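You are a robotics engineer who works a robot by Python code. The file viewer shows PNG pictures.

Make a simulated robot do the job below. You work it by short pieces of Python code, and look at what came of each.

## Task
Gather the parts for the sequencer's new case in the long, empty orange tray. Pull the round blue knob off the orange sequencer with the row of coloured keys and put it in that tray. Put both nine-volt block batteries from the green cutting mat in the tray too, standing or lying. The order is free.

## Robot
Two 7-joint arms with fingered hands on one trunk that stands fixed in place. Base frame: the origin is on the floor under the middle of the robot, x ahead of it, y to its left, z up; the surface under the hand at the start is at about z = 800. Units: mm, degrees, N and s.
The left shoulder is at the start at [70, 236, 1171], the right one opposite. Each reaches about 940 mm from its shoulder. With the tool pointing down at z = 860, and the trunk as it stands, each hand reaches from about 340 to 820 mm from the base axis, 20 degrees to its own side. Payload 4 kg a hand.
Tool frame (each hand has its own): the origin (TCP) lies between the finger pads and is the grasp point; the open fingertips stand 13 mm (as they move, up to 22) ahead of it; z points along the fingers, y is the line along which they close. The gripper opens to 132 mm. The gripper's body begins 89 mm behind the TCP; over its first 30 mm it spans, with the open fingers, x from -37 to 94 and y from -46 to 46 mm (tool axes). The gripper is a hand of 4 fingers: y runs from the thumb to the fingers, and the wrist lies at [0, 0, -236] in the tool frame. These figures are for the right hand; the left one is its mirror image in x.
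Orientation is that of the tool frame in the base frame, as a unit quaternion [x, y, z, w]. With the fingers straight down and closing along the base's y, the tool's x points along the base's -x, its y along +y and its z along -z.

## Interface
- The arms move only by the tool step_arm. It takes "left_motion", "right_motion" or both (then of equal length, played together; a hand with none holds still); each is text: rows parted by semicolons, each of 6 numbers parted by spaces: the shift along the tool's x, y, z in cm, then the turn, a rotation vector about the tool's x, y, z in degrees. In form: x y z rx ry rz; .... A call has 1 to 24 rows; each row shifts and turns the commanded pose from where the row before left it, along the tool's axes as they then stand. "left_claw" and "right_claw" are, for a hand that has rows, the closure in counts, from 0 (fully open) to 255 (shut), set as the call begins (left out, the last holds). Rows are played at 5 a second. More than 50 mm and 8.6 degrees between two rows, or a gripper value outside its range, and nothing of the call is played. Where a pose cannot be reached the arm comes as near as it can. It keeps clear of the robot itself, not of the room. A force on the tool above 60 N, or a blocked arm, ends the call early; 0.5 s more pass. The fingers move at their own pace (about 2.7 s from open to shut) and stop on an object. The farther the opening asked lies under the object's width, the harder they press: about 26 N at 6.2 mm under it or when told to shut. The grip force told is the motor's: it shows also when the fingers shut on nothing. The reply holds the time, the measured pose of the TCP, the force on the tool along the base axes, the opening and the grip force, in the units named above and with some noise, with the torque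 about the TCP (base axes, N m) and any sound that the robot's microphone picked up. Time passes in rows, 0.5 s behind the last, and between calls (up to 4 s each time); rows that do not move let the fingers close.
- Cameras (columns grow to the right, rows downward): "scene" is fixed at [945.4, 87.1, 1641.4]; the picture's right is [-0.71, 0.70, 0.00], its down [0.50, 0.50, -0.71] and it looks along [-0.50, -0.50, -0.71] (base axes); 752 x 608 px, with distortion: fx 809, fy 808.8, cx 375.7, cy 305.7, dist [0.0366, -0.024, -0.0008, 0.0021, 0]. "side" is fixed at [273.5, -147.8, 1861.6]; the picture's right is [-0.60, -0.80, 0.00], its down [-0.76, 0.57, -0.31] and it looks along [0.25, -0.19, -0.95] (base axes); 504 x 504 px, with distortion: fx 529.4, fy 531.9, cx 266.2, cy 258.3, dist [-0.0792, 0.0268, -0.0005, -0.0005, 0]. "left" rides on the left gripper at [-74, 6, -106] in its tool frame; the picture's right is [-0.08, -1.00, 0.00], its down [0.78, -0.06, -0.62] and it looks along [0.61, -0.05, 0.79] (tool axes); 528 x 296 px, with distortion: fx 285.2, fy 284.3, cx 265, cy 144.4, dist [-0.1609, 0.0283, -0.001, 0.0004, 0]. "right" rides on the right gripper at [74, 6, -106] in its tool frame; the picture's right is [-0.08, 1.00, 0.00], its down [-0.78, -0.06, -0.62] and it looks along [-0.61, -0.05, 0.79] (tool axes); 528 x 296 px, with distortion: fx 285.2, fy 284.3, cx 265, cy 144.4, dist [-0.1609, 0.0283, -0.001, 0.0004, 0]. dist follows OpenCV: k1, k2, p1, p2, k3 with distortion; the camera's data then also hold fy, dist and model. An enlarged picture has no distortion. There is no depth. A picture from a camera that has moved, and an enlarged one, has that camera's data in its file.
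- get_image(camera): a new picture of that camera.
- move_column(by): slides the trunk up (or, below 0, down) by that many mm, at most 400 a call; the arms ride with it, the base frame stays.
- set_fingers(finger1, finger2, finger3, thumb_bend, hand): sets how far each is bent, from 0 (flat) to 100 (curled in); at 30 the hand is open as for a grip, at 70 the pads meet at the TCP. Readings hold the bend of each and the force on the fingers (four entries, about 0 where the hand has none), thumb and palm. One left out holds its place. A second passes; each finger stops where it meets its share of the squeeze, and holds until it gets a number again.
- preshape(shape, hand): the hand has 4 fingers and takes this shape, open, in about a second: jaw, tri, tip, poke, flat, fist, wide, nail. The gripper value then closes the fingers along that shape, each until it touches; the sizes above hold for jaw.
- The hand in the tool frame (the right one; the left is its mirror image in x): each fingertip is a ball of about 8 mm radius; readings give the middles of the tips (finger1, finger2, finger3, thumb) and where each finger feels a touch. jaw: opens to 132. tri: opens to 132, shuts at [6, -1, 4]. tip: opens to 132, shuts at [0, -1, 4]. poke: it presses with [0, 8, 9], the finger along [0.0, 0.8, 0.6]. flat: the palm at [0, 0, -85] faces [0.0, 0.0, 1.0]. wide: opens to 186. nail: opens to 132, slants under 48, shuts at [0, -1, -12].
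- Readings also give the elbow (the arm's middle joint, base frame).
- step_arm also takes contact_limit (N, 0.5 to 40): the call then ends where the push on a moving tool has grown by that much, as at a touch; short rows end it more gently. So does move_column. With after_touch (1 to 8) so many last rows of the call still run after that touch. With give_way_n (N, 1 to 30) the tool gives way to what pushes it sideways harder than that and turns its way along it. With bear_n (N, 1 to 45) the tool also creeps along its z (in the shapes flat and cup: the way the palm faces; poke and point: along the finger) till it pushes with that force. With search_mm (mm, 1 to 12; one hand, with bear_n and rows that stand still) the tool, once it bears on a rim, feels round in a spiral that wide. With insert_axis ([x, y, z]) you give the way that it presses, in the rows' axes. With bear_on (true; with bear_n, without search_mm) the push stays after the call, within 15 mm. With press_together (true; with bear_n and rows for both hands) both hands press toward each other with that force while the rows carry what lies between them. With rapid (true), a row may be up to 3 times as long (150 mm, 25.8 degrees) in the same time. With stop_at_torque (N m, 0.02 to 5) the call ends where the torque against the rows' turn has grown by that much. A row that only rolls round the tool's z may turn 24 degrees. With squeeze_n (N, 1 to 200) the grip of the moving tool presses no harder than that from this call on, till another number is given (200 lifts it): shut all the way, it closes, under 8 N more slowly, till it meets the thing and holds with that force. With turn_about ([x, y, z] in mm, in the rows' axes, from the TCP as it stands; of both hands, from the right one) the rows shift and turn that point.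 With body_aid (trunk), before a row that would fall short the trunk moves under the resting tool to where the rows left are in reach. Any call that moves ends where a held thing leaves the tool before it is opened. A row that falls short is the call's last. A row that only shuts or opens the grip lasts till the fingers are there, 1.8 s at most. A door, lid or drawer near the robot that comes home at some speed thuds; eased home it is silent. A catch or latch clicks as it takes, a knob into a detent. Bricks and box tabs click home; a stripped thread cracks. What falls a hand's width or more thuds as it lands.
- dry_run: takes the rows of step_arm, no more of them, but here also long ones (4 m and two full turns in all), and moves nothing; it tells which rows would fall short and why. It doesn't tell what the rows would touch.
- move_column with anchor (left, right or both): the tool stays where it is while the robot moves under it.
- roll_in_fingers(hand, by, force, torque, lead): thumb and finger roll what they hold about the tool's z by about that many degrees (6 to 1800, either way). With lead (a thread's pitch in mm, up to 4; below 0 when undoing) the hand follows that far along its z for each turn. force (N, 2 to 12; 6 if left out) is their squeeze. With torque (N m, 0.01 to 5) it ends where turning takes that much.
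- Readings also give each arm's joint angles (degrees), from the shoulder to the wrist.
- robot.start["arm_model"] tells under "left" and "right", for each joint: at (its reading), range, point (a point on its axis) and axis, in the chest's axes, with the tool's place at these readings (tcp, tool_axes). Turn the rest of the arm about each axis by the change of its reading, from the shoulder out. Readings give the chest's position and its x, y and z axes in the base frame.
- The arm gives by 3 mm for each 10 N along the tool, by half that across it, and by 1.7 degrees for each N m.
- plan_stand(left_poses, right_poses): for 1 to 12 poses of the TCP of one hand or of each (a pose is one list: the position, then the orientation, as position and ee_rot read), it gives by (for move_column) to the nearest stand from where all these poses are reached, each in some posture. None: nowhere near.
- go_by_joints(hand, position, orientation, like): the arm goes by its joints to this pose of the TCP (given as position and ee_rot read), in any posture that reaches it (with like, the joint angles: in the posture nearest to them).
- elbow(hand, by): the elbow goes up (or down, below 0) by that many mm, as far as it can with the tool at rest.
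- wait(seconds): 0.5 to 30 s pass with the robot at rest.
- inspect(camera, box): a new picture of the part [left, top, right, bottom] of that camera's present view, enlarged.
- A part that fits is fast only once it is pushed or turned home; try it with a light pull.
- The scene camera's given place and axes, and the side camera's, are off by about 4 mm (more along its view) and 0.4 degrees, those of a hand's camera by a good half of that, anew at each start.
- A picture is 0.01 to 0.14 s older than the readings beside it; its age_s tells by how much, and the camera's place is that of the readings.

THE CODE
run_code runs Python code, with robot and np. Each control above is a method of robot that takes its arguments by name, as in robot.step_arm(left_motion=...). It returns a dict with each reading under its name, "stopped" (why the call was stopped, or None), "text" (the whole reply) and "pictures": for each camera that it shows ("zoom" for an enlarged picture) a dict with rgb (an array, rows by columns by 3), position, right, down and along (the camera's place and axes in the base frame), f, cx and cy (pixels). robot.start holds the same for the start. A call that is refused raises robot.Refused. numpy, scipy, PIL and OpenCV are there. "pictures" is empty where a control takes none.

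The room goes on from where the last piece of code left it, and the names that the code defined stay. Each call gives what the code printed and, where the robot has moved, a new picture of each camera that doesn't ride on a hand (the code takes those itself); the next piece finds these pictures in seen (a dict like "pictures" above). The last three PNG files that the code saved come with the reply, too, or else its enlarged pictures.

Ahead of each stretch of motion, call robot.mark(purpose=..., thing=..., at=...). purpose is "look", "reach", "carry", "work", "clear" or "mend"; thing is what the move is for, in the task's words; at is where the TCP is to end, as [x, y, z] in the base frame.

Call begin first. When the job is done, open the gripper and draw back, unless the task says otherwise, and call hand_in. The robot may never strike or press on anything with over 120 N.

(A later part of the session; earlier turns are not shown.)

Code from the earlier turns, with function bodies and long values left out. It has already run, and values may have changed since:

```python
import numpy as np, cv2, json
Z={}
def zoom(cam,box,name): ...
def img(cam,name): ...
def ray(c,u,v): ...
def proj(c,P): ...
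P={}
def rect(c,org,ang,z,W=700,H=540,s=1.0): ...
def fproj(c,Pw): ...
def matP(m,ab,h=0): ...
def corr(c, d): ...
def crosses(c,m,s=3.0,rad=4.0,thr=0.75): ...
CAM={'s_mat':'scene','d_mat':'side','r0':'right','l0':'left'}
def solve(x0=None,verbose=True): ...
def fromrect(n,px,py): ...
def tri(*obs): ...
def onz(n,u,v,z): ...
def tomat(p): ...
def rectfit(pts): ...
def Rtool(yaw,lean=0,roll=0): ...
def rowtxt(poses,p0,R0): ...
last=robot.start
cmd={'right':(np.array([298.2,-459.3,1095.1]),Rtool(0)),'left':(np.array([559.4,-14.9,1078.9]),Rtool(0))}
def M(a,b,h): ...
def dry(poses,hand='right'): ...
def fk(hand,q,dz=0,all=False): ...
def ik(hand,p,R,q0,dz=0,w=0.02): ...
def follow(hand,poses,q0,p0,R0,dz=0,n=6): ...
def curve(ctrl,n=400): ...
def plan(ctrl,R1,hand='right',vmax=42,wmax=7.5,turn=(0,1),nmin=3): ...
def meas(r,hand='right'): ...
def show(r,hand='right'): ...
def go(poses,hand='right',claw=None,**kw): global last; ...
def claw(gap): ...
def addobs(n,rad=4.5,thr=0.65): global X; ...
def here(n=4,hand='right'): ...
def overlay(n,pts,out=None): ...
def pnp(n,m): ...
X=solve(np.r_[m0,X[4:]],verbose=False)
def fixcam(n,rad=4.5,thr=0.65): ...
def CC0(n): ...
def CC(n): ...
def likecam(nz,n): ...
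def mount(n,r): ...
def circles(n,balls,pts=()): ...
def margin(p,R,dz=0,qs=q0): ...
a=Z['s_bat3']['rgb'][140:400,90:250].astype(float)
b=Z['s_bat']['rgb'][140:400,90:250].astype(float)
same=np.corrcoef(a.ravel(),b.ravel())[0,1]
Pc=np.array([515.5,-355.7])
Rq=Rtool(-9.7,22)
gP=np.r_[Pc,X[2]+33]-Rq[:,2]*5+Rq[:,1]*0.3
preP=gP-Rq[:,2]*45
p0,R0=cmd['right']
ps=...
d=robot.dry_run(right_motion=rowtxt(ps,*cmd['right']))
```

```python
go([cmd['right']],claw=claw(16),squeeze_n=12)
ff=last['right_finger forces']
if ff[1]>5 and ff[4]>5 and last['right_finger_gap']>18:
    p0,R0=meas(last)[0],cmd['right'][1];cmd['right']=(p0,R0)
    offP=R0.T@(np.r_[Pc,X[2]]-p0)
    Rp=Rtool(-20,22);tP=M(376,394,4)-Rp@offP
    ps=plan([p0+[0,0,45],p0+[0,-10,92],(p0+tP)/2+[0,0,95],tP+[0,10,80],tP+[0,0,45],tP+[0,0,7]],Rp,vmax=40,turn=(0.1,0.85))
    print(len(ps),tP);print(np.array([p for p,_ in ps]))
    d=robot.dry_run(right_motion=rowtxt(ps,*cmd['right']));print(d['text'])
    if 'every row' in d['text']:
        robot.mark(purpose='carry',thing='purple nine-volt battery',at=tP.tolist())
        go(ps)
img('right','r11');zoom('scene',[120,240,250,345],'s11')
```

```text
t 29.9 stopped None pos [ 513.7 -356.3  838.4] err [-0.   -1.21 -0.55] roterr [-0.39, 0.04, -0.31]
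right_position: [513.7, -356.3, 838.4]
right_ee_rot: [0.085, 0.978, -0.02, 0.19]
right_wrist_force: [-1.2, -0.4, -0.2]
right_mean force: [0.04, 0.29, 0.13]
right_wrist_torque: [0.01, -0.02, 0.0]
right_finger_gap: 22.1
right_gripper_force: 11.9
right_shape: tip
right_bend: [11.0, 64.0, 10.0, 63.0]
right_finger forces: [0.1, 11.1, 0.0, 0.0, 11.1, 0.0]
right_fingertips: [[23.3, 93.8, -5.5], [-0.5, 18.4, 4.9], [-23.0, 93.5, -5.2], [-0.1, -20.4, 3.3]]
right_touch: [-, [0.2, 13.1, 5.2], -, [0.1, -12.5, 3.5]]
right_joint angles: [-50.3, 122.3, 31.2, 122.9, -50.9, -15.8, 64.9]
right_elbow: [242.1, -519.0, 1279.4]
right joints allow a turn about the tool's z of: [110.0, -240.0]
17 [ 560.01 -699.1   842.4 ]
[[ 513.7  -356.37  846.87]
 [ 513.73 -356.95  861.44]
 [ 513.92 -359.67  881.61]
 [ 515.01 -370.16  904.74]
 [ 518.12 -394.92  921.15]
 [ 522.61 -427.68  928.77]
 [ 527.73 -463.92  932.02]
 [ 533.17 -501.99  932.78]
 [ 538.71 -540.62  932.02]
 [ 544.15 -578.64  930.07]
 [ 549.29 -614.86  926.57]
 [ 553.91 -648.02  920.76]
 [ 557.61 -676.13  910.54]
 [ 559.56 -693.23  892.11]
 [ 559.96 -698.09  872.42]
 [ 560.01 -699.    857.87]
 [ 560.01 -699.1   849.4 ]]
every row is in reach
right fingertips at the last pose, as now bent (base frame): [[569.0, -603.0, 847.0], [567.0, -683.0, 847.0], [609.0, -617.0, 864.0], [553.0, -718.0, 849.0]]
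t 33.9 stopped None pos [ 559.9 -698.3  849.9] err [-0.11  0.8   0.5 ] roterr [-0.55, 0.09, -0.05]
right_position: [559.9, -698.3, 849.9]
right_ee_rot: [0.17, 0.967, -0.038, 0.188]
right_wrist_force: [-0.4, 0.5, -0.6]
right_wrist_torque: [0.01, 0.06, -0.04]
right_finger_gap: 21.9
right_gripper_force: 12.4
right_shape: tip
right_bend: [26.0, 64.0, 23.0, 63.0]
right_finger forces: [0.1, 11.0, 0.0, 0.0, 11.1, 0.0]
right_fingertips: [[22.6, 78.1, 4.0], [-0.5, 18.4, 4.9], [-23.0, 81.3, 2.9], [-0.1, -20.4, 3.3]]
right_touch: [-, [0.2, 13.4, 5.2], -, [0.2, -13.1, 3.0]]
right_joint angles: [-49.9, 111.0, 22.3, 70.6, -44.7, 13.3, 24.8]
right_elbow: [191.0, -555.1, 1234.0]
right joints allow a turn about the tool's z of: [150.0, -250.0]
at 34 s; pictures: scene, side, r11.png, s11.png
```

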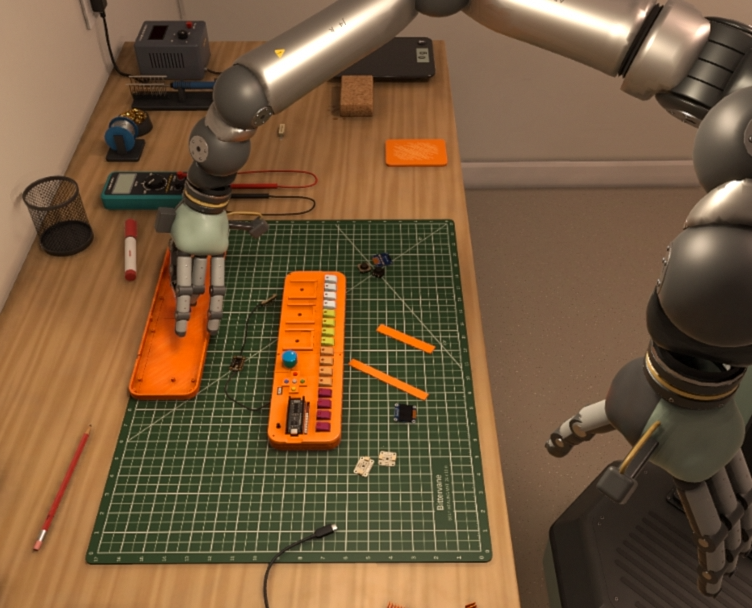

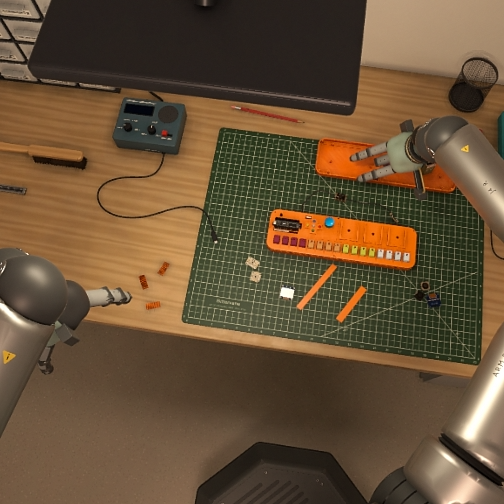

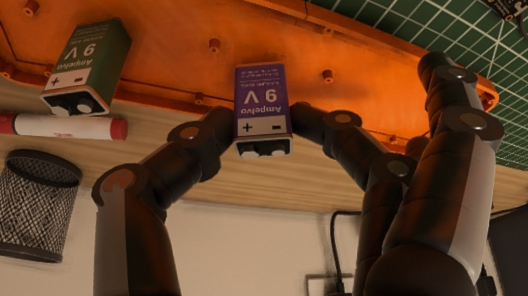

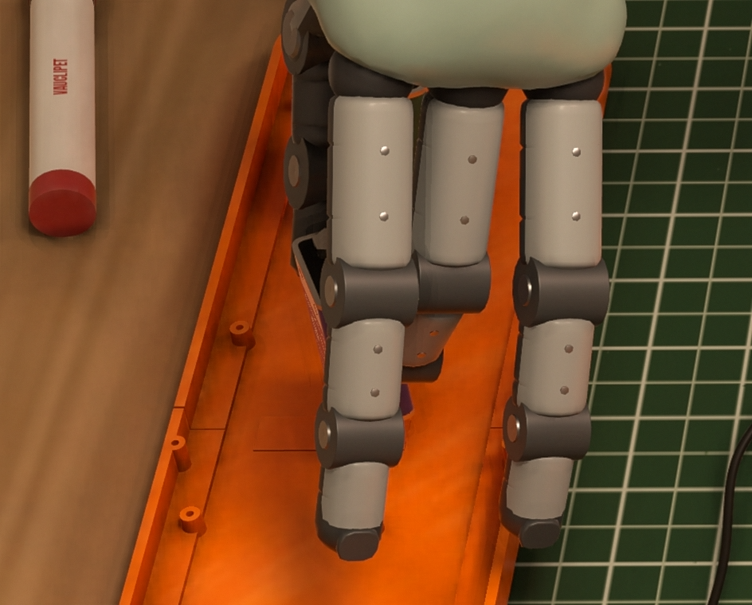

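```python
p0,R0=cmd['right']
ps=[(p0-[0,0,z],R0) for z in (2.5,4.5,6,7.2,8.4,9.6,10.8,12)]
r=go(ps,contact_limit=2.5)
if r['stopped'] and abs(r['right_position'][2]-842.6)<2.5:
    cmd['right']=(meas(r)[0],R0)
    robot.mark(purpose='clear',thing='purple nine-volt battery',at=(cmd['right'][0]-R0[:,2]*55).tolist())
    go([cmd['right']],claw=claw(44))
zoom('right',[150,30,380,160],'r12z')
zoom('scene',[250,325,330,395],'s_knob2');zoom('side',[305,200,355,250],'d_knob2');CAM['s_knob2']='scene';CAM['d_knob2']='side'
```

```text
t 35.8 stopped stopped in row 7 (right hand): the force on the tool changed by as much as was asked; the commanded pose now lies on the row's line, as far along as the tool got pos [ 560.1 -699.9  843.3] err [ 0.09 -0.8   5.9 ] roterr [-0.55, 0.09, -0.05]
right_position: [560.1, -699.9, 843.3]
right_ee_rot: [0.17, 0.967, -0.038, 0.188]
right_wrist_force: [-0.4, 0.0, 0.3]
right_wrist_torque: [0.0, -0.01, -0.03]
right_finger_gap: 21.9
right_gripper_force: 12.1
right_shape: tip
right_bend: [26.0, 64.0, 23.0, 63.0]
right_finger forces: [0.0, 11.7, 0.0, 0.0, 11.8, 0.0]
right_fingertips: [[22.6, 78.1, 4.0], [-0.5, 18.4, 4.9], [-23.0, 81.3, 2.9], [-0.1, -20.4, 3.3]]
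right_touch: [-, [0.5, 13.0, 5.0], -, [-0.8, -13.0, 2.9]]
right_joint angles: [-51.2, 111.0, 22.4, 70.6, -43.4, 13.2, 25.2]
right_elbow: [195.1, -556.4, 1230.4]
right joints allow a turn about the tool's z of: [150.0, -250.0]
stopped in row 7 (right hand): the force on the tool changed by as much as was asked; the commanded pose now lies on the row's line, as far along as the tool got
t 37.5 stopped None pos [ 560.2 -699.9  843.2] err [ 0.1  0.  -0.1] roterr [-0.57, 0.1, 0.06]
right_position: [560.2, -699.9, 843.2]
right_ee_rot: [0.169, 0.967, -0.038, 0.188]
right_wrist_force: [0.2, 0.8, -0.2]
right_mean force: [0.06, -0.03, 0.27]
right_wrist_torque: [-0.04, 0.01, -0.02]
right_finger_gap: 43.8
right_gripper_force: 0.1
right_shape: tip
right_bend: [1.0, 57.0, 2.0, 57.0]
right_finger forces: [0.0, 0.0, 0.0, 0.0, 0.1, 0.0]
right_fingertips: [[22.9, 101.5, -11.4], [0.2, 30.1, 4.7], [-23.0, 102.6, -10.8], [-0.1, -31.7, 3.5]]
right_joint angles: [-51.2, 111.0, 22.4, 70.6, -43.4, 13.2, 25.2]
right_elbow: [195.1, -556.4, 1230.4]
right joints allow a turn about the tool's z of: [150.0, -250.0]
at 37 s; pictures: scene, side, r12z.png, s_knob2.png, d_knob2.png
```

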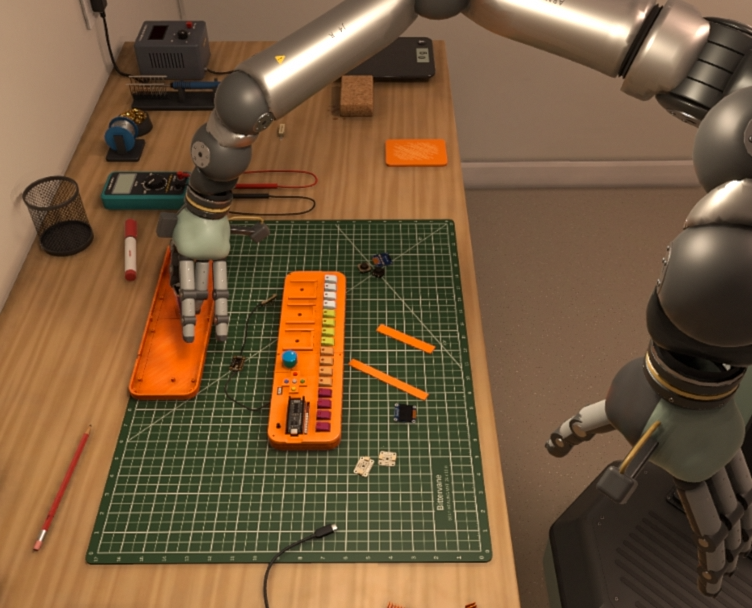

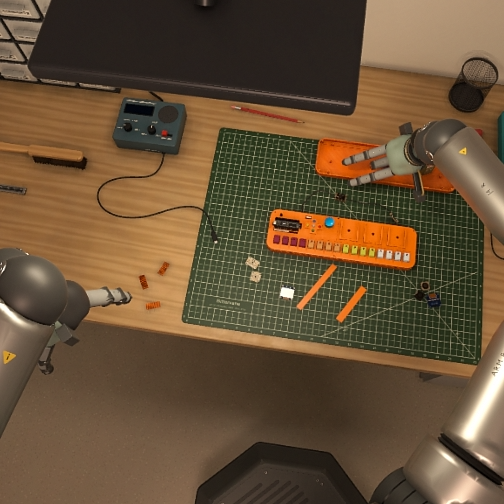

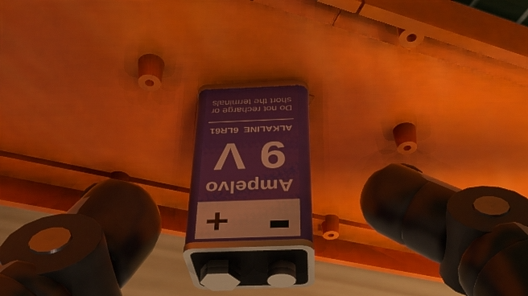

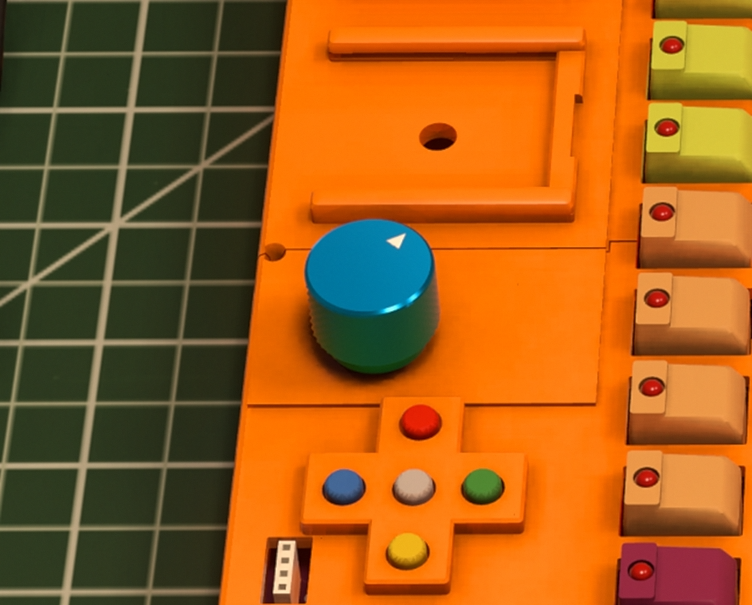

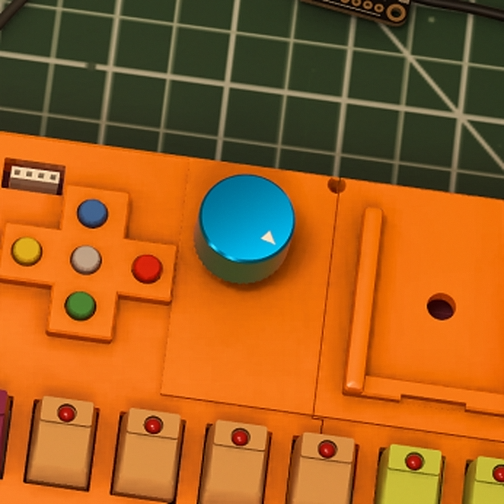

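```python
kt,e=tri(('s_knob2',370,265),('d_knob2',247,218));print(kt,e,tomat(kt))
print(tri(('s_knob2',370,265),('d_knob2',247,218),('r9',89,138)))
Kc=kt[:2].copy()
Rk=Rtool(47,22)
gK=np.r_[Kc,X[2]+33.5]-Rk[:,2]*4.5+Rk[:,1]*0.3
preK=gK+[0,0,34]
p0,R0=meas(last);cmd['right']=(p0,R0)
ps=plan([p0-R0[:,2]*35,p0-R0[:,2]*70+[0,5,0],(p0+gK)/2+[-10,0,78],gK+[0,-5,70],preK],Rk,vmax=36,turn=(0.18,0.92))
print(len(ps),gK);print(np.array([p for p,_ in ps]))
d=robot.dry_run(right_motion=rowtxt(ps,*cmd['right']));print(d['text'])
if 'every row' in d['text']:
    robot.mark(purpose='reach',thing='round blue knob',at=gK.tolist())
    go(ps)
    img('right','r13');CAM['r13']='right';fixcam('r13');print(mount('r13',last))
    zoom('right',[150,30,380,160],'r13z');likecam('r13z','r13')
    p,R=meas(last)
    th=np.linspace(0,2*np.pi,16,endpoint=False)
    ring=lambda z,r=10:[np.r_[Kc+r*np.array([np.cos(t),np.sin(t)]),z] for t in th]
    circles('r13z',[(p+R@np.array(t),8) for t in last['right_fingertips']],[kt]+ring(kt[2])+ring(X[2]+22.2))
```

```text
[ 529.14 -501.7   841.27] [0.1, 0.1] [259.58 231.58  39.96]
(array([ 529.24, -501.91,  839.55]), [1.1, 0.6, 1.3])
17 [ 527.77 -502.73  838.98]
[[ 558.5  -699.22  847.7 ]
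 [ 555.57 -697.93  855.42]
 [ 551.52 -695.76  866.16]
 [ 546.54 -691.8   879.41]
 [ 541.3  -683.56  893.64]
 [ 537.48 -668.19  904.72]
 [ 535.48 -648.19  910.92]
 [ 534.28 -626.38  913.86]
 [ 533.28 -604.05  914.79]
 [ 532.21 -582.03  914.43]
 [ 531.06 -561.05  912.75]
 [ 529.95 -541.94  909.15]
 [ 528.99 -525.74  903.14]
 [ 528.29 -513.71  894.79]
 [ 527.91 -506.69  885.52]
 [ 527.79 -503.68  877.75]
 [ 527.77 -502.73  872.98]]
every row is in reach
right fingertips at the last pose, as now bent (base frame): [[436.0, -450.0, 877.0], [507.0, -480.0, 870.0], [465.0, -419.0, 893.0], [552.0, -522.0, 870.0]]
t 41.3 stopped None pos [ 528.  -500.8  874. ] err [0.23 1.93 1.02] roterr [0.43, 0.2, -0.1]
right_position: [528.0, -500.8, 874.0]
right_ee_rot: [-0.39, 0.901, 0.08, 0.175]
right_wrist_force: [0.2, -0.2, -0.4]
right_wrist_torque: [0.0, 0.02, 0.0]
right_finger_gap: 43.9
right_gripper_force: 0.0
right_shape: tip
right_bend: [1.0, 57.0, 1.0, 57.0]
right_finger forces: [0.1, 0.0, 0.1, 0.0, 0.1, 0.1]
right_fingertips: [[22.9, 103.7, -11.9], [0.2, 30.1, 4.7], [-23.0, 101.8, -12.1], [-0.1, -31.7, 3.5]]
right_joint angles: [-34.7, 109.2, 16.3, 92.3, -49.0, 26.1, -26.0]
right_elbow: [164.8, -559.9, 1255.1]
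right joints allow a turn about the tool's z of: [200.0, -180.0]
r13 284 res 0.1 shift [-1.78 -2.71  0.28]
(array([  77.12,    6.01, -108.14]), array([[-0.08, -0.78, -0.62],
       [ 1.  , -0.06, -0.05],
       [-0.  , -0.62,  0.78]]))
at 41 s; pictures: scene, side, r13.png, r13z.png, r13z_o.png
```

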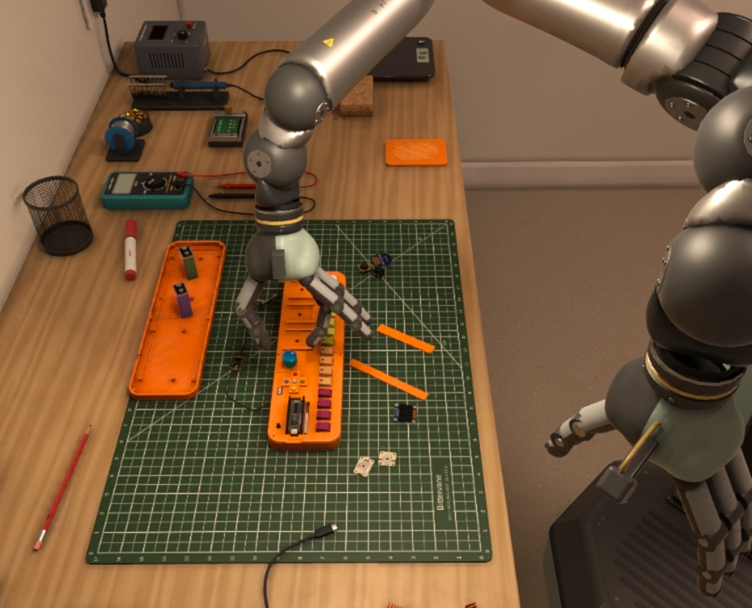

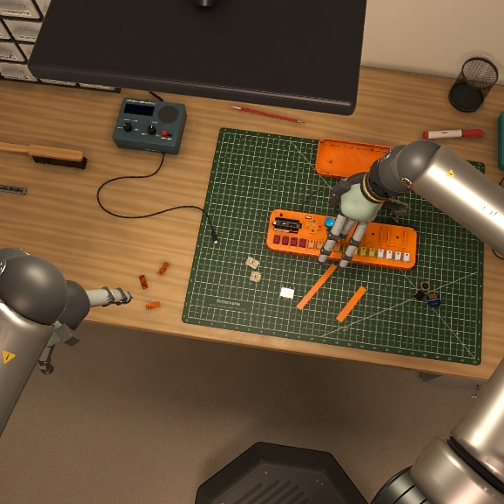

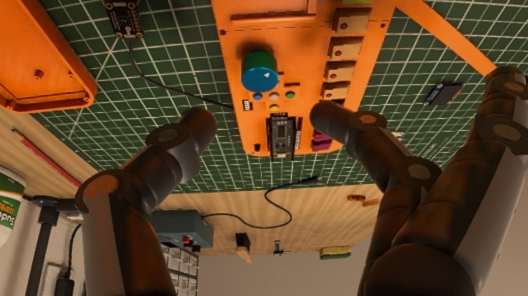

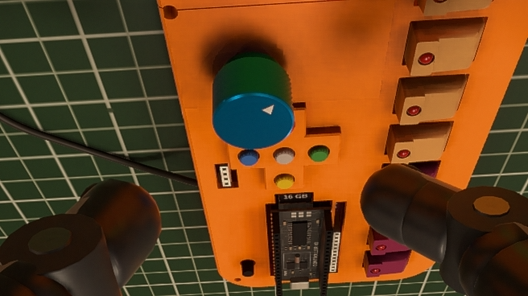

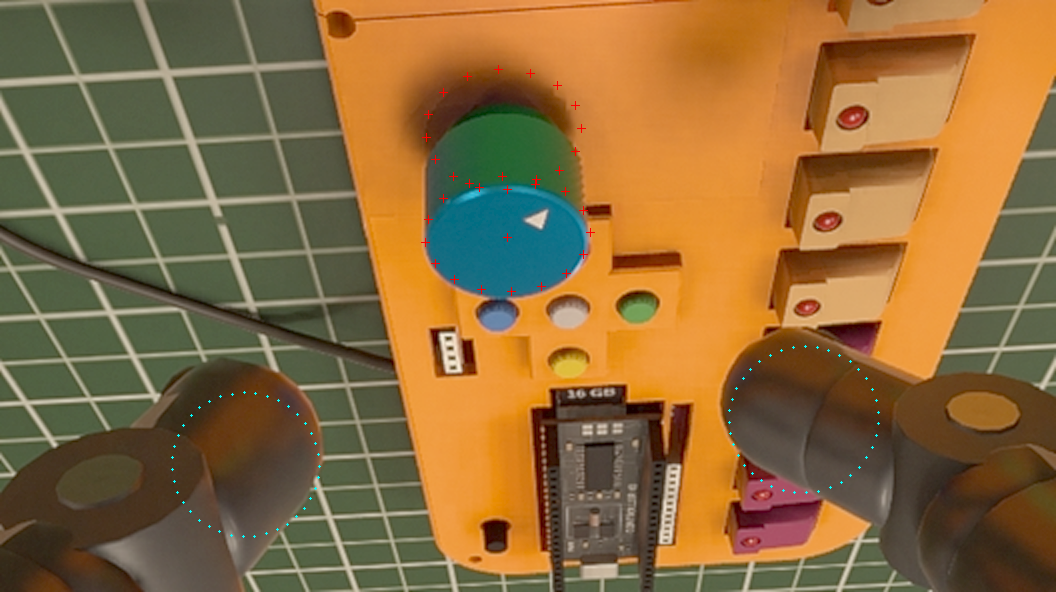

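```python
img('right','r14');CAM['r14']='right';fixcam('r14');print(CC('r14')['position'],CC('r13')['position'])
zoom('right',[150,30,380,160],'r14z');likecam('r14z','r14')
kt,e=tri(('s_knob2',370,265),('d_knob2',247,218),('r14z',253.5,120.5));print(kt,e,tomat(kt))
print('red',tri(('s_knob',407,384),('d_knob',185.5,262)),'grey',tri(('s_knob2',413,484),('d_knob2',86,259),('r14z',284,156)))
MNT=np.array([75.0,6.5,-107.5])
Rm=mount('r1',robot.start)[1]*0
def vtcp(n,R):return CC(n)['position']-R@MNT
p,R=meas(last);pv=vtcp('r14',R);print('vision',pv,'read',p,'cmd',cmd['right'][0])
zoom('scene',[230,290,350,390],'s14');CAM['s14']='scene'
circles('s14',[(pv+R@np.array(t),8) for t in last['right_fingertips']],[kt])
circles('r14z',[(pv+R@np.array(t),8) for t in last['right_fingertips']],[kt])
```

```text
r14 284 res 0.1 shift [-1.79 -2.71  0.28]
[ 447.31 -579.01  945.08] [ 447.32 -579.01  945.08]
[ 529.22 -501.52  841.65] [0.2, 0.2, 0.1] [259.39 231.51  40.34]
red (array([ 536.53, -483.07,  826.65]), [0.1, 0.1]) grey (array([ 545.89, -473.75,  827.3 ]), [0.3, 0.4, 0.3])
vision [ 526.84 -502.74  873.79] read [ 528.  -500.8  874. ] cmd [ 527.77 -502.73  872.98]
at 41 s; pictures: s14.png, s14_o.png, r14z_o.png
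```

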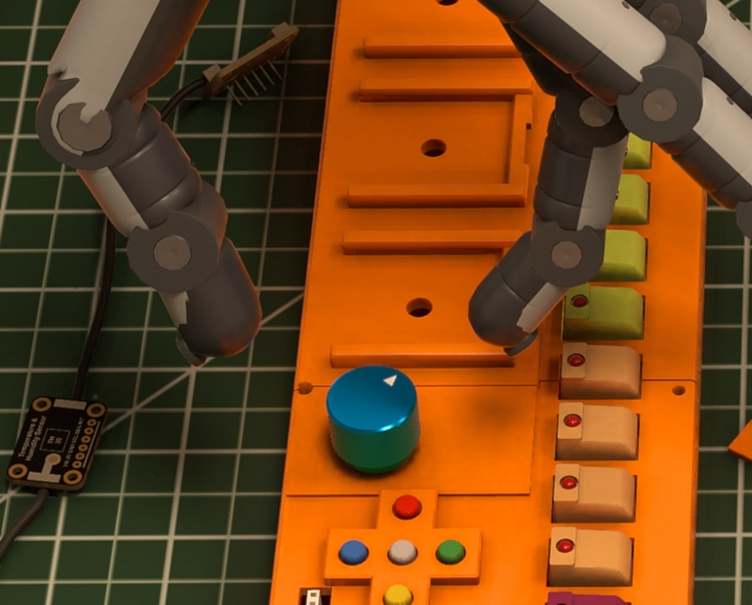

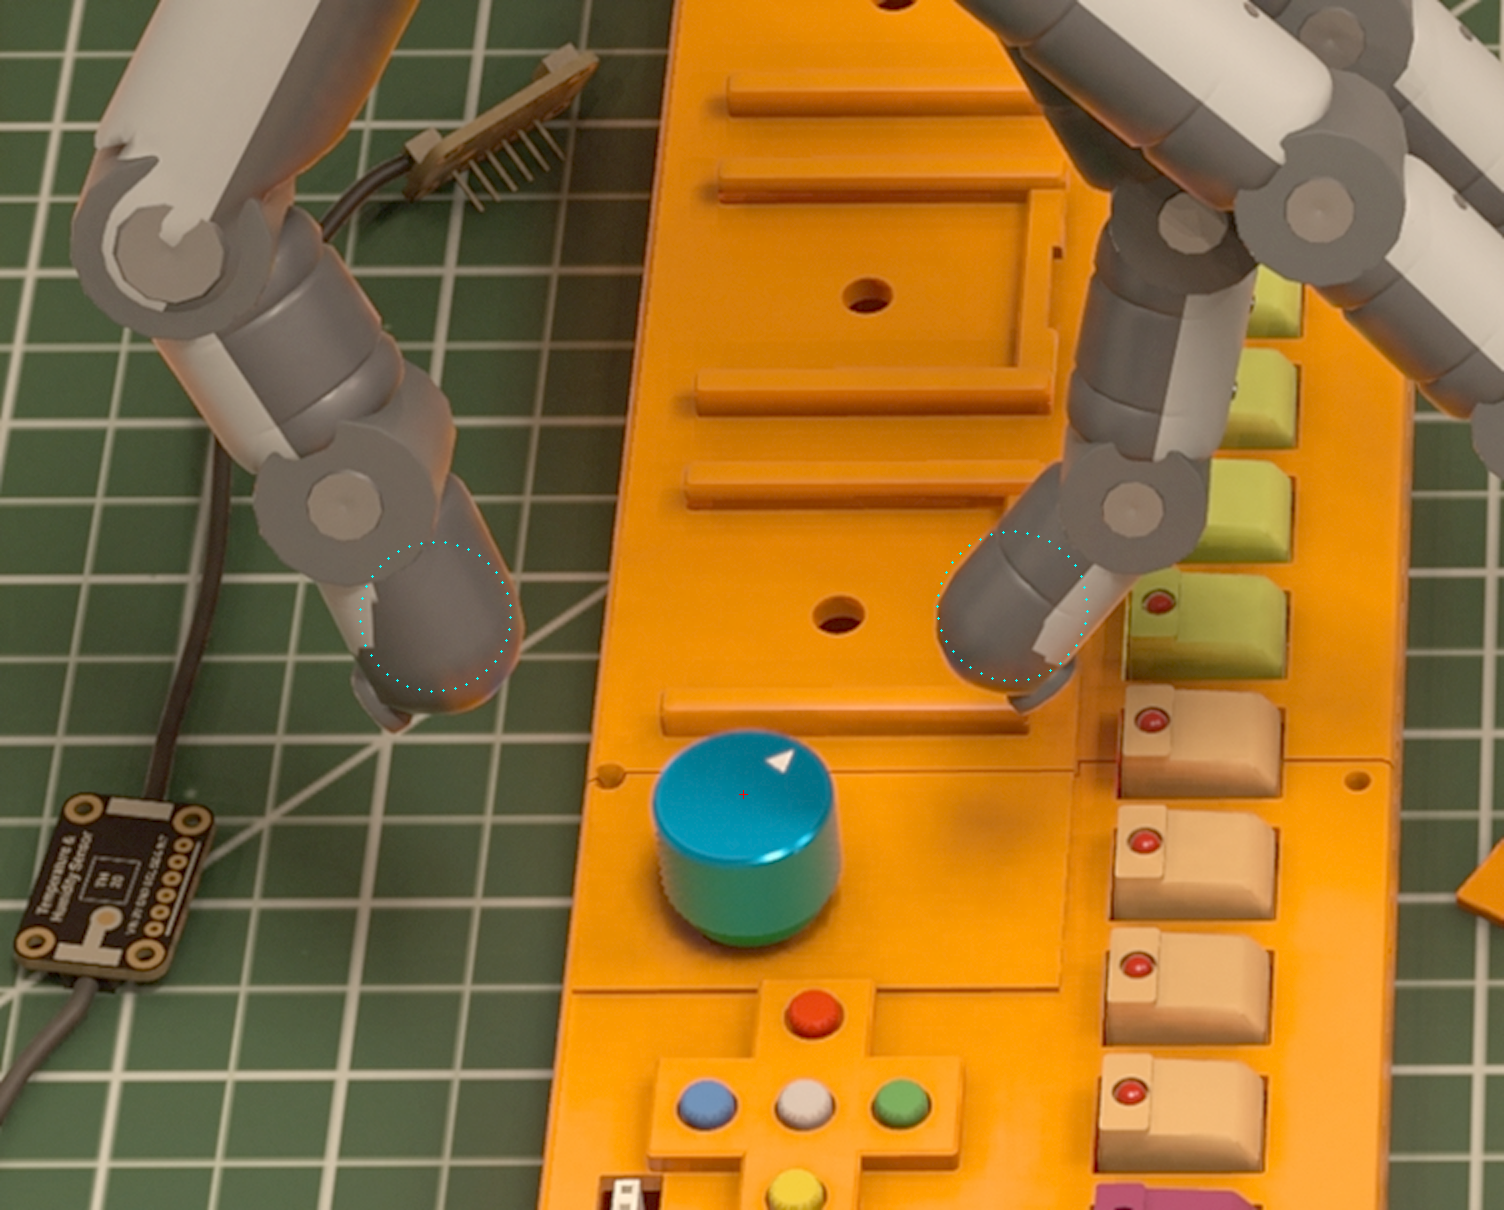

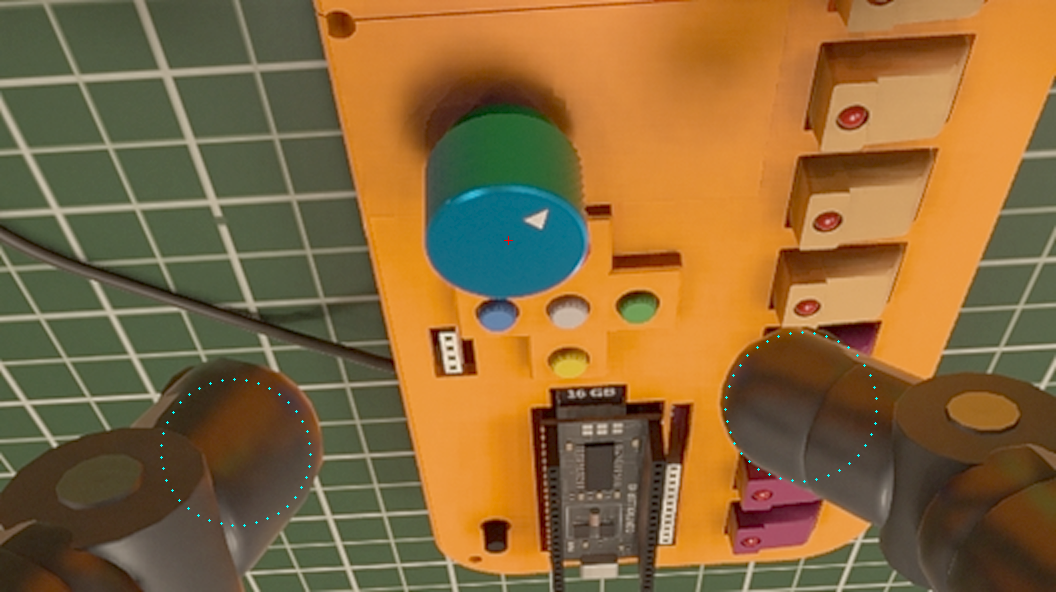

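```python
Kc=kt[:2].copy()
true=pv+1.1*np.array([0.6,0.57,-0.55])
gK=np.r_[Kc,X[2]+34.3]-Rk[:,2]*4.8+Rk[:,1]*0.2
cmd['right']=(true,cmd['right'][1])
print(gK,gK-true)
robot.mark(purpose='reach',thing='round blue knob',at=gK.tolist())
ps=[(true+(gK-true)*np.array([min(1,2*f),min(1,2*f),f]),Rk) for f in (0.15,0.3,0.45,0.6,0.74,0.86,0.95,1)]
go(ps,claw=claw(36),squeeze_n=18,contact_limit=4)
img('right','r15');CAM['r15']='right';fixcam('r15');print('vision',vtcp('r15',meas(last)[1])+1.1*np.array([0.6,0.57,-0.55]))
zoom('right',[170,50,370,170],'r15z');zoom('scene',[240,315,350,400],'s15')
```

```text
[ 527.85 -502.7   840.06] [  0.34  -0.58 -33.12]
t 43.4 stopped None pos [ 528.4 -502.8  841.5] err [ 0.55 -0.1   1.44] roterr [0.36, 0.17, -0.33]
right_position: [528.4, -502.8, 841.5]
right_ee_rot: [-0.388, 0.901, 0.079, 0.175]
right_wrist_force: [0.2, -0.7, -0.4]
right_wrist_torque: [0.03, 0.02, 0.0]
right_finger_gap: 36.9
right_gripper_force: 0.0
right_shape: tip
right_bend: [2.0, 59.0, 4.0, 59.0]
right_finger forces: [0.1, 0.0, 0.1, 0.0, 0.0, 0.1]
right_fingertips: [[23.3, 102.4, -10.8], [0.0, 25.8, 5.1], [-23.1, 98.3, -8.2], [0.6, -28.5, 2.9]]
right_joint angles: [-41.1, 109.7, 17.0, 91.3, -43.3, 25.1, -25.3]
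right_elbow: [175.7, -560.6, 1247.7]
right joints allow a turn about the tool's z of: [200.0, -180.0]
r15 180 res 0.09 shift [-3.03 -2.06  1.63]
vision [ 529.09 -503.17  839.39]
at 43 s; pictures: scene, side, r15.png, r15z.png, s15.png
```

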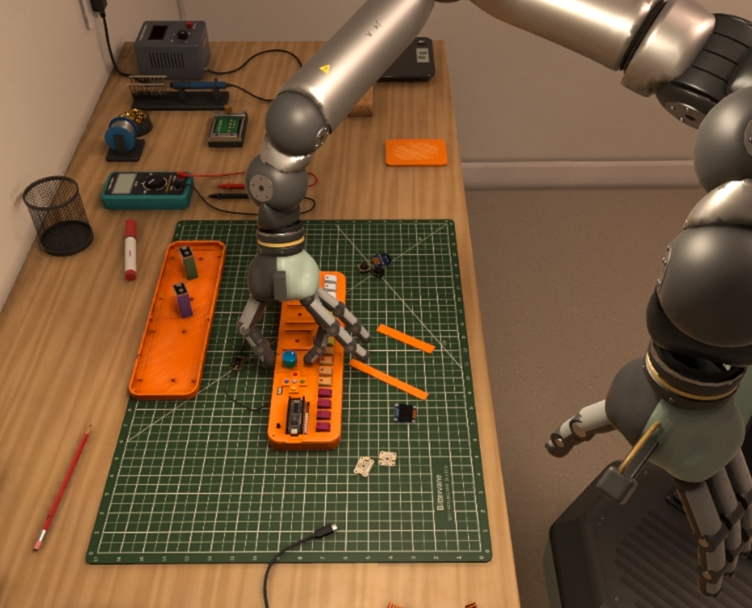

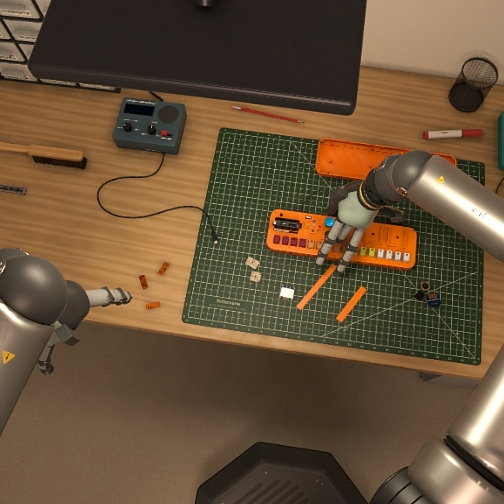

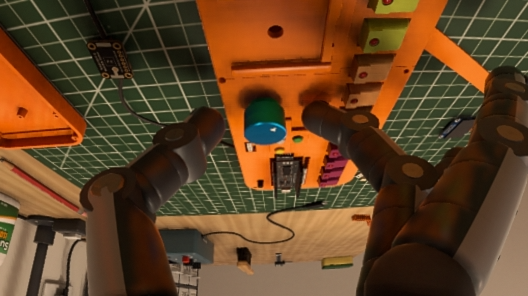

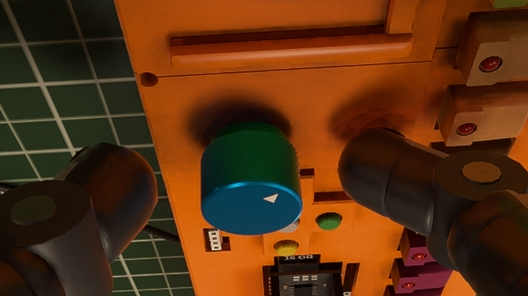

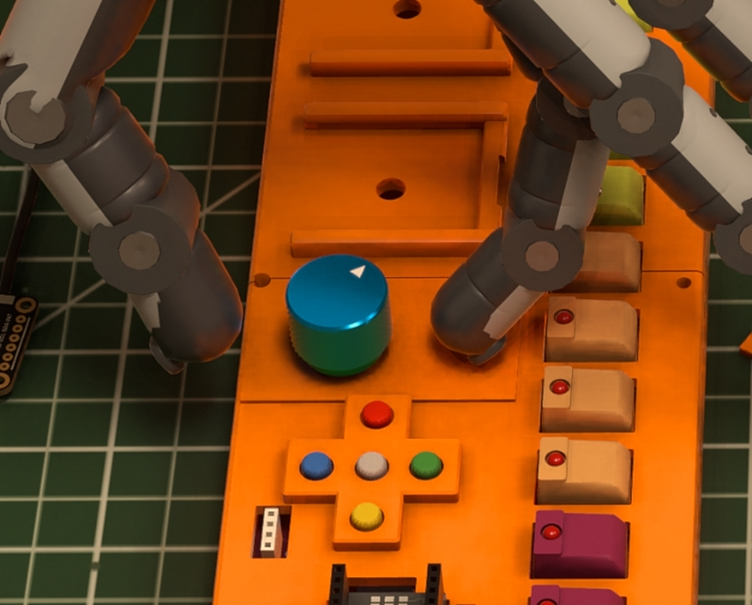

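```python
robot.mark(purpose='work',thing='round blue knob',at=gK.tolist())
last=robot.set_fingers(finger1=2,finger2=72,finger3=2,thumb_bend=72,hand='right');show(last)
zoom('right',[170,50,370,170],'r16z');zoom('scene',[240,315,350,400],'s16')
```

```text
t 44.7 stopped None pos [ 530.9 -502.8  841.6] err [ 3.05 -0.1   1.54] roterr [0.45, -0.03, -0.35]
right_position: [530.9, -502.8, 841.6]
right_ee_rot: [-0.388, 0.901, 0.079, 0.177]
right_wrist_force: [2.6, -2.4, 1.7]
right_mean force: [1.01, -1.01, 0.81]
right_wrist_torque: [0.07, 0.08, 0.02]
right_finger_gap: 101.5
right_gripper_force: 11.6
right_shape: fingers
right_bend: [1.0, 62.0, 1.0, 70.0]
right_finger forces: [0.0, 12.4, 0.1, 0.0, 12.1, 0.0]
right_fingertips: [[23.3, 102.4, -10.8], [-0.2, 20.7, 7.3], [-23.0, 102.2, -12.2], [-0.1, -10.9, 4.7]]
right_touch: [-, [1.4, 16.3, 9.7], -, [-1.0, -4.3, 4.1]]
right_joint angles: [-41.0, 109.7, 17.0, 91.1, -43.3, 25.3, -25.4]
right_elbow: [176.1, -559.2, 1246.3]
at 45 s; pictures: scene, side, r16z.png, s16.png
```

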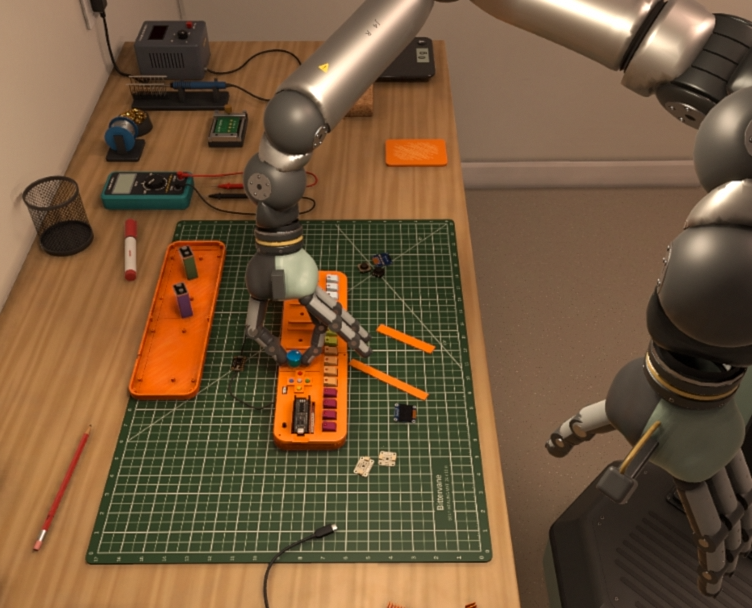

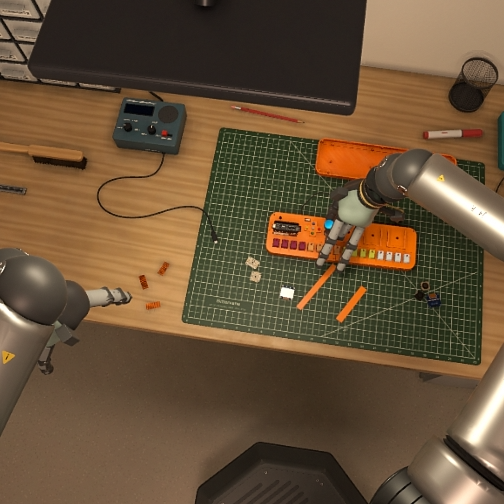

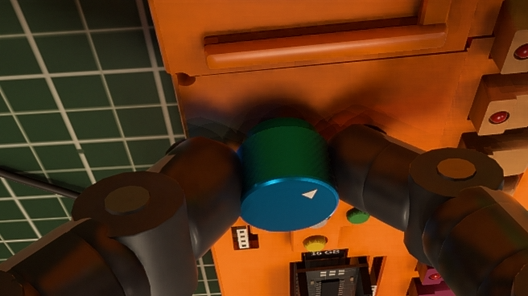

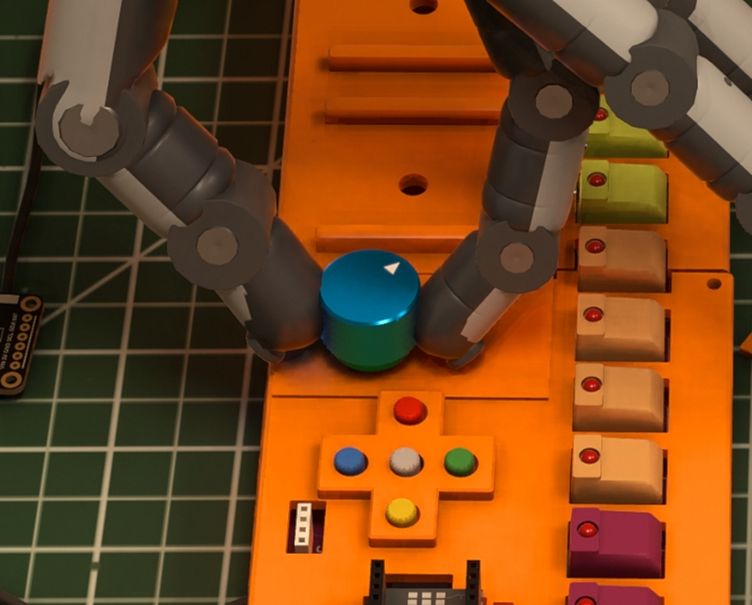

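```python
zoom('scene',[255,255,375,460],'s17a')
p0,R0=cmd['right']
robot.mark(purpose='work',thing='round blue knob',at=(p0+[0,0,6]).tolist())
go([(p0+[0,0,z],R0) for z in (1,2,3,4,5,6,6,6)],contact_limit=15)
zoom('right',[170,50,370,170],'r17z');zoom('scene',[240,315,350,400],'s17');zoom('scene',[255,255,375,460],'s17b')
```

```text
t 47.0 stopped None pos [ 529.9 -501.4  846.1] err [2.05 1.3  0.04] roterr [0.39, 0.06, -0.24]
right_position: [529.9, -501.4, 846.1]
right_ee_rot: [-0.389, 0.901, 0.079, 0.176]
right_wrist_force: [2.1, -1.8, 1.0]
right_mean force: [1.91, -1.76, 1.38]
right_wrist_torque: [0.0, 0.02, 0.0]
right_finger_gap: 96.5
right_gripper_force: 11.8
right_shape: fingers
right_bend: [1.0, 59.0, 1.0, 71.0]
right_finger forces: [0.1, 9.7, 0.1, 0.0, 15.0, 0.1]
right_fingertips: [[23.3, 102.4, -10.8], [0.3, 25.2, 7.9], [-23.0, 102.2, -12.2], [0.2, -5.6, 1.6]]
right_touch: [-, [0.2, 19.2, 7.0], -, [2.1, -0.7, 3.5]]
right_joint angles: [-39.9, 109.7, 16.8, 91.5, -44.2, 25.4, -25.2]
right_elbow: [174.4, -560.8, 1246.8]
right joints allow a turn about the tool's z of: [200.0, -180.0]
at 47 s; pictures: scene, side, r17z.png, s17.png, s17b.png
```

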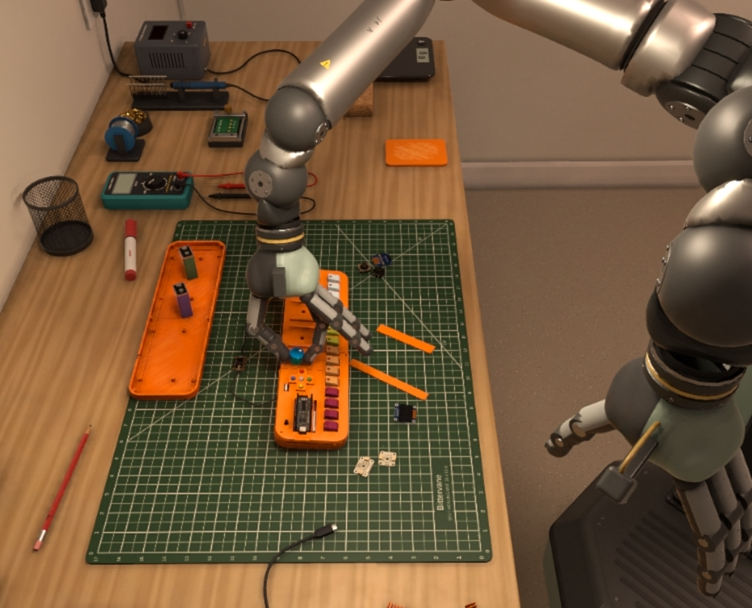

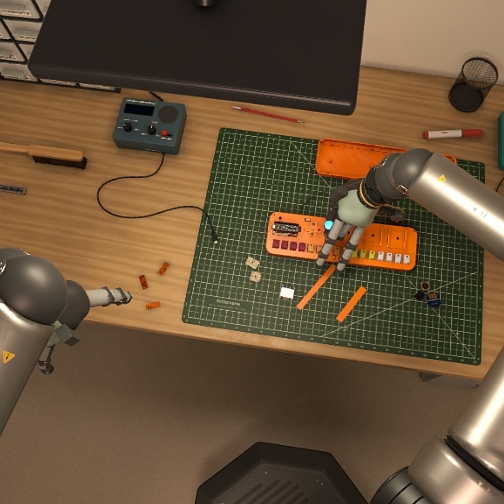

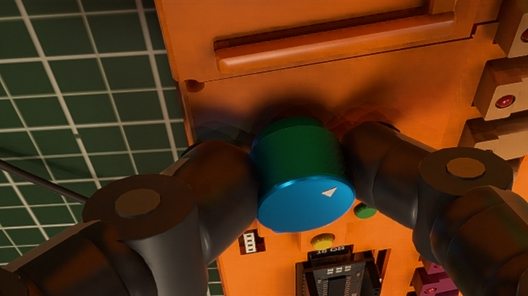

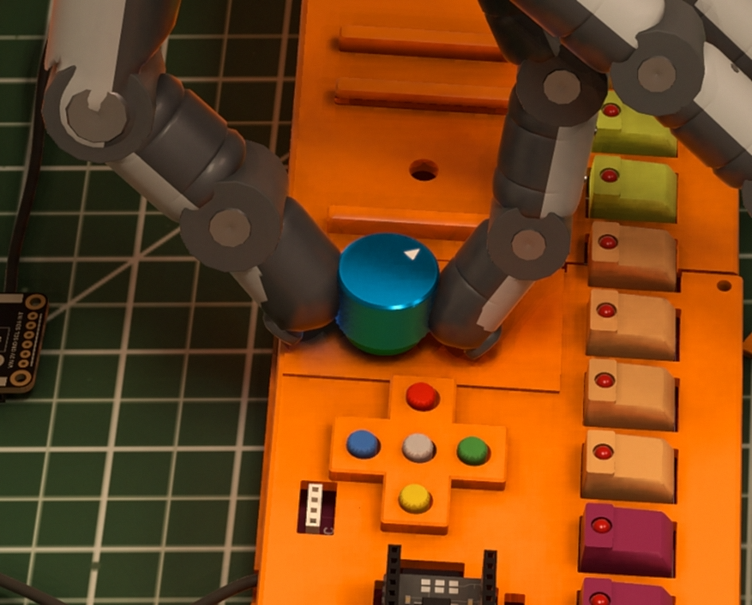

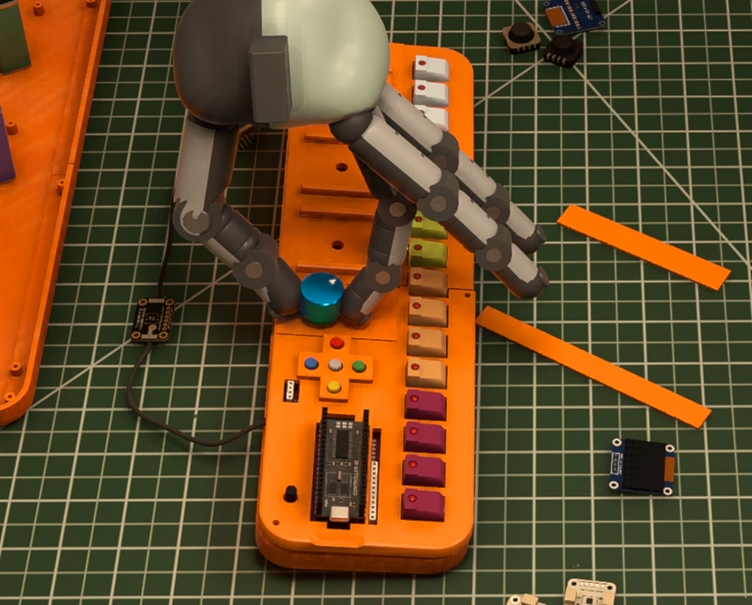

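```python
p0,R0=cmd['right']
robot.mark(purpose='mend',thing='orange sequencer',at=(p0-[0,0,6]).tolist())
go([(p0-[0,0,z],R0) for z in (1.5,3,4.5,6)],contact_limit=8)
last=robot.set_fingers(finger2=57,thumb_bend=59,hand='right');show(last)
img('right','r18');CAM['r18']='right'
zoom('right',[170,50,370,170],'r18z');zoom('scene',[240,315,350,400],'s18');zoom('scene',[255,255,375,460],'s18b');CAM['s18']='scene';CAM['s18b']='scene'
```

```text
t 48.5 stopped stopped in row 4 (right hand): the held thing left the tool; the commanded pose is now the measured one pos [ 530.7 -502.   845.2] err [2.85 0.7  5.14] roterr [0.8, 0.36, -0.35]
right_position: [530.7, -502.0, 845.2]
right_ee_rot: [-0.387, 0.901, 0.083, 0.175]
right_wrist_force: [-0.1, 0.1, -0.8]
right_wrist_torque: [-0.04, -0.01, 0.0]
right_finger_gap: 100.7
right_gripper_force: 8.2
right_shape: fingers
right_bend: [1.0, 61.0, 1.0, 70.0]
right_finger forces: [0.0, 8.2, 0.0, 0.0, 8.6, 0.0]
right_fingertips: [[23.3, 102.4, -10.8], [-0.3, 21.6, 7.7], [-23.0, 102.2, -12.2], [-0.1, -9.7, 4.5]]
right_touch: [-, [-0.5, 17.5, 6.8], -, [-0.2, -2.7, 4.7]]
right_joint angles: [-41.0, 110.1, 17.0, 90.8, -43.5, 26.2, -25.1]
right_elbow: [176.0, -559.0, 1251.3]
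right joints allow a turn about the tool's z of: [200.0, -180.0]
stopped in row 4 (right hand): the held thing left the tool; the commanded pose is now the measured one
t 50.0 stopped None pos [ 530.3 -502.   845.7] err [-0.4  0.   0.5] roterr [0.0, 0.0, 0.0]
right_position: [530.3, -502.0, 845.7]
right_ee_rot: [-0.387, 0.901, 0.083, 0.175]
right_wrist_force: [-0.3, 0.1, 0.3]
right_mean force: [0.45, -0.48, 0.45]
right_wrist_torque: [0.0, -0.02, -0.01]
right_finger_gap: 118.0
right_gripper_force: 0.0
right_shape: fingers
right_bend: [1.0, 56.0, 1.0, 59.0]
right_finger forces: [0.0, 0.0, 0.0, 0.0, 0.1, 0.1]
right_fingertips: [[23.3, 102.4, -10.8], [0.1, 30.7, 5.1], [-23.0, 102.2, -12.2], [0.5, -27.9, 4.7]]
right_joint angles: [-40.8, 110.0, 17.0, 90.8, -43.5, 26.1, -25.1]
right_elbow: [175.4, -558.7, 1249.4]
at 50 s; pictures: scene, side, r18z.png, s18.png, s18b.png
```

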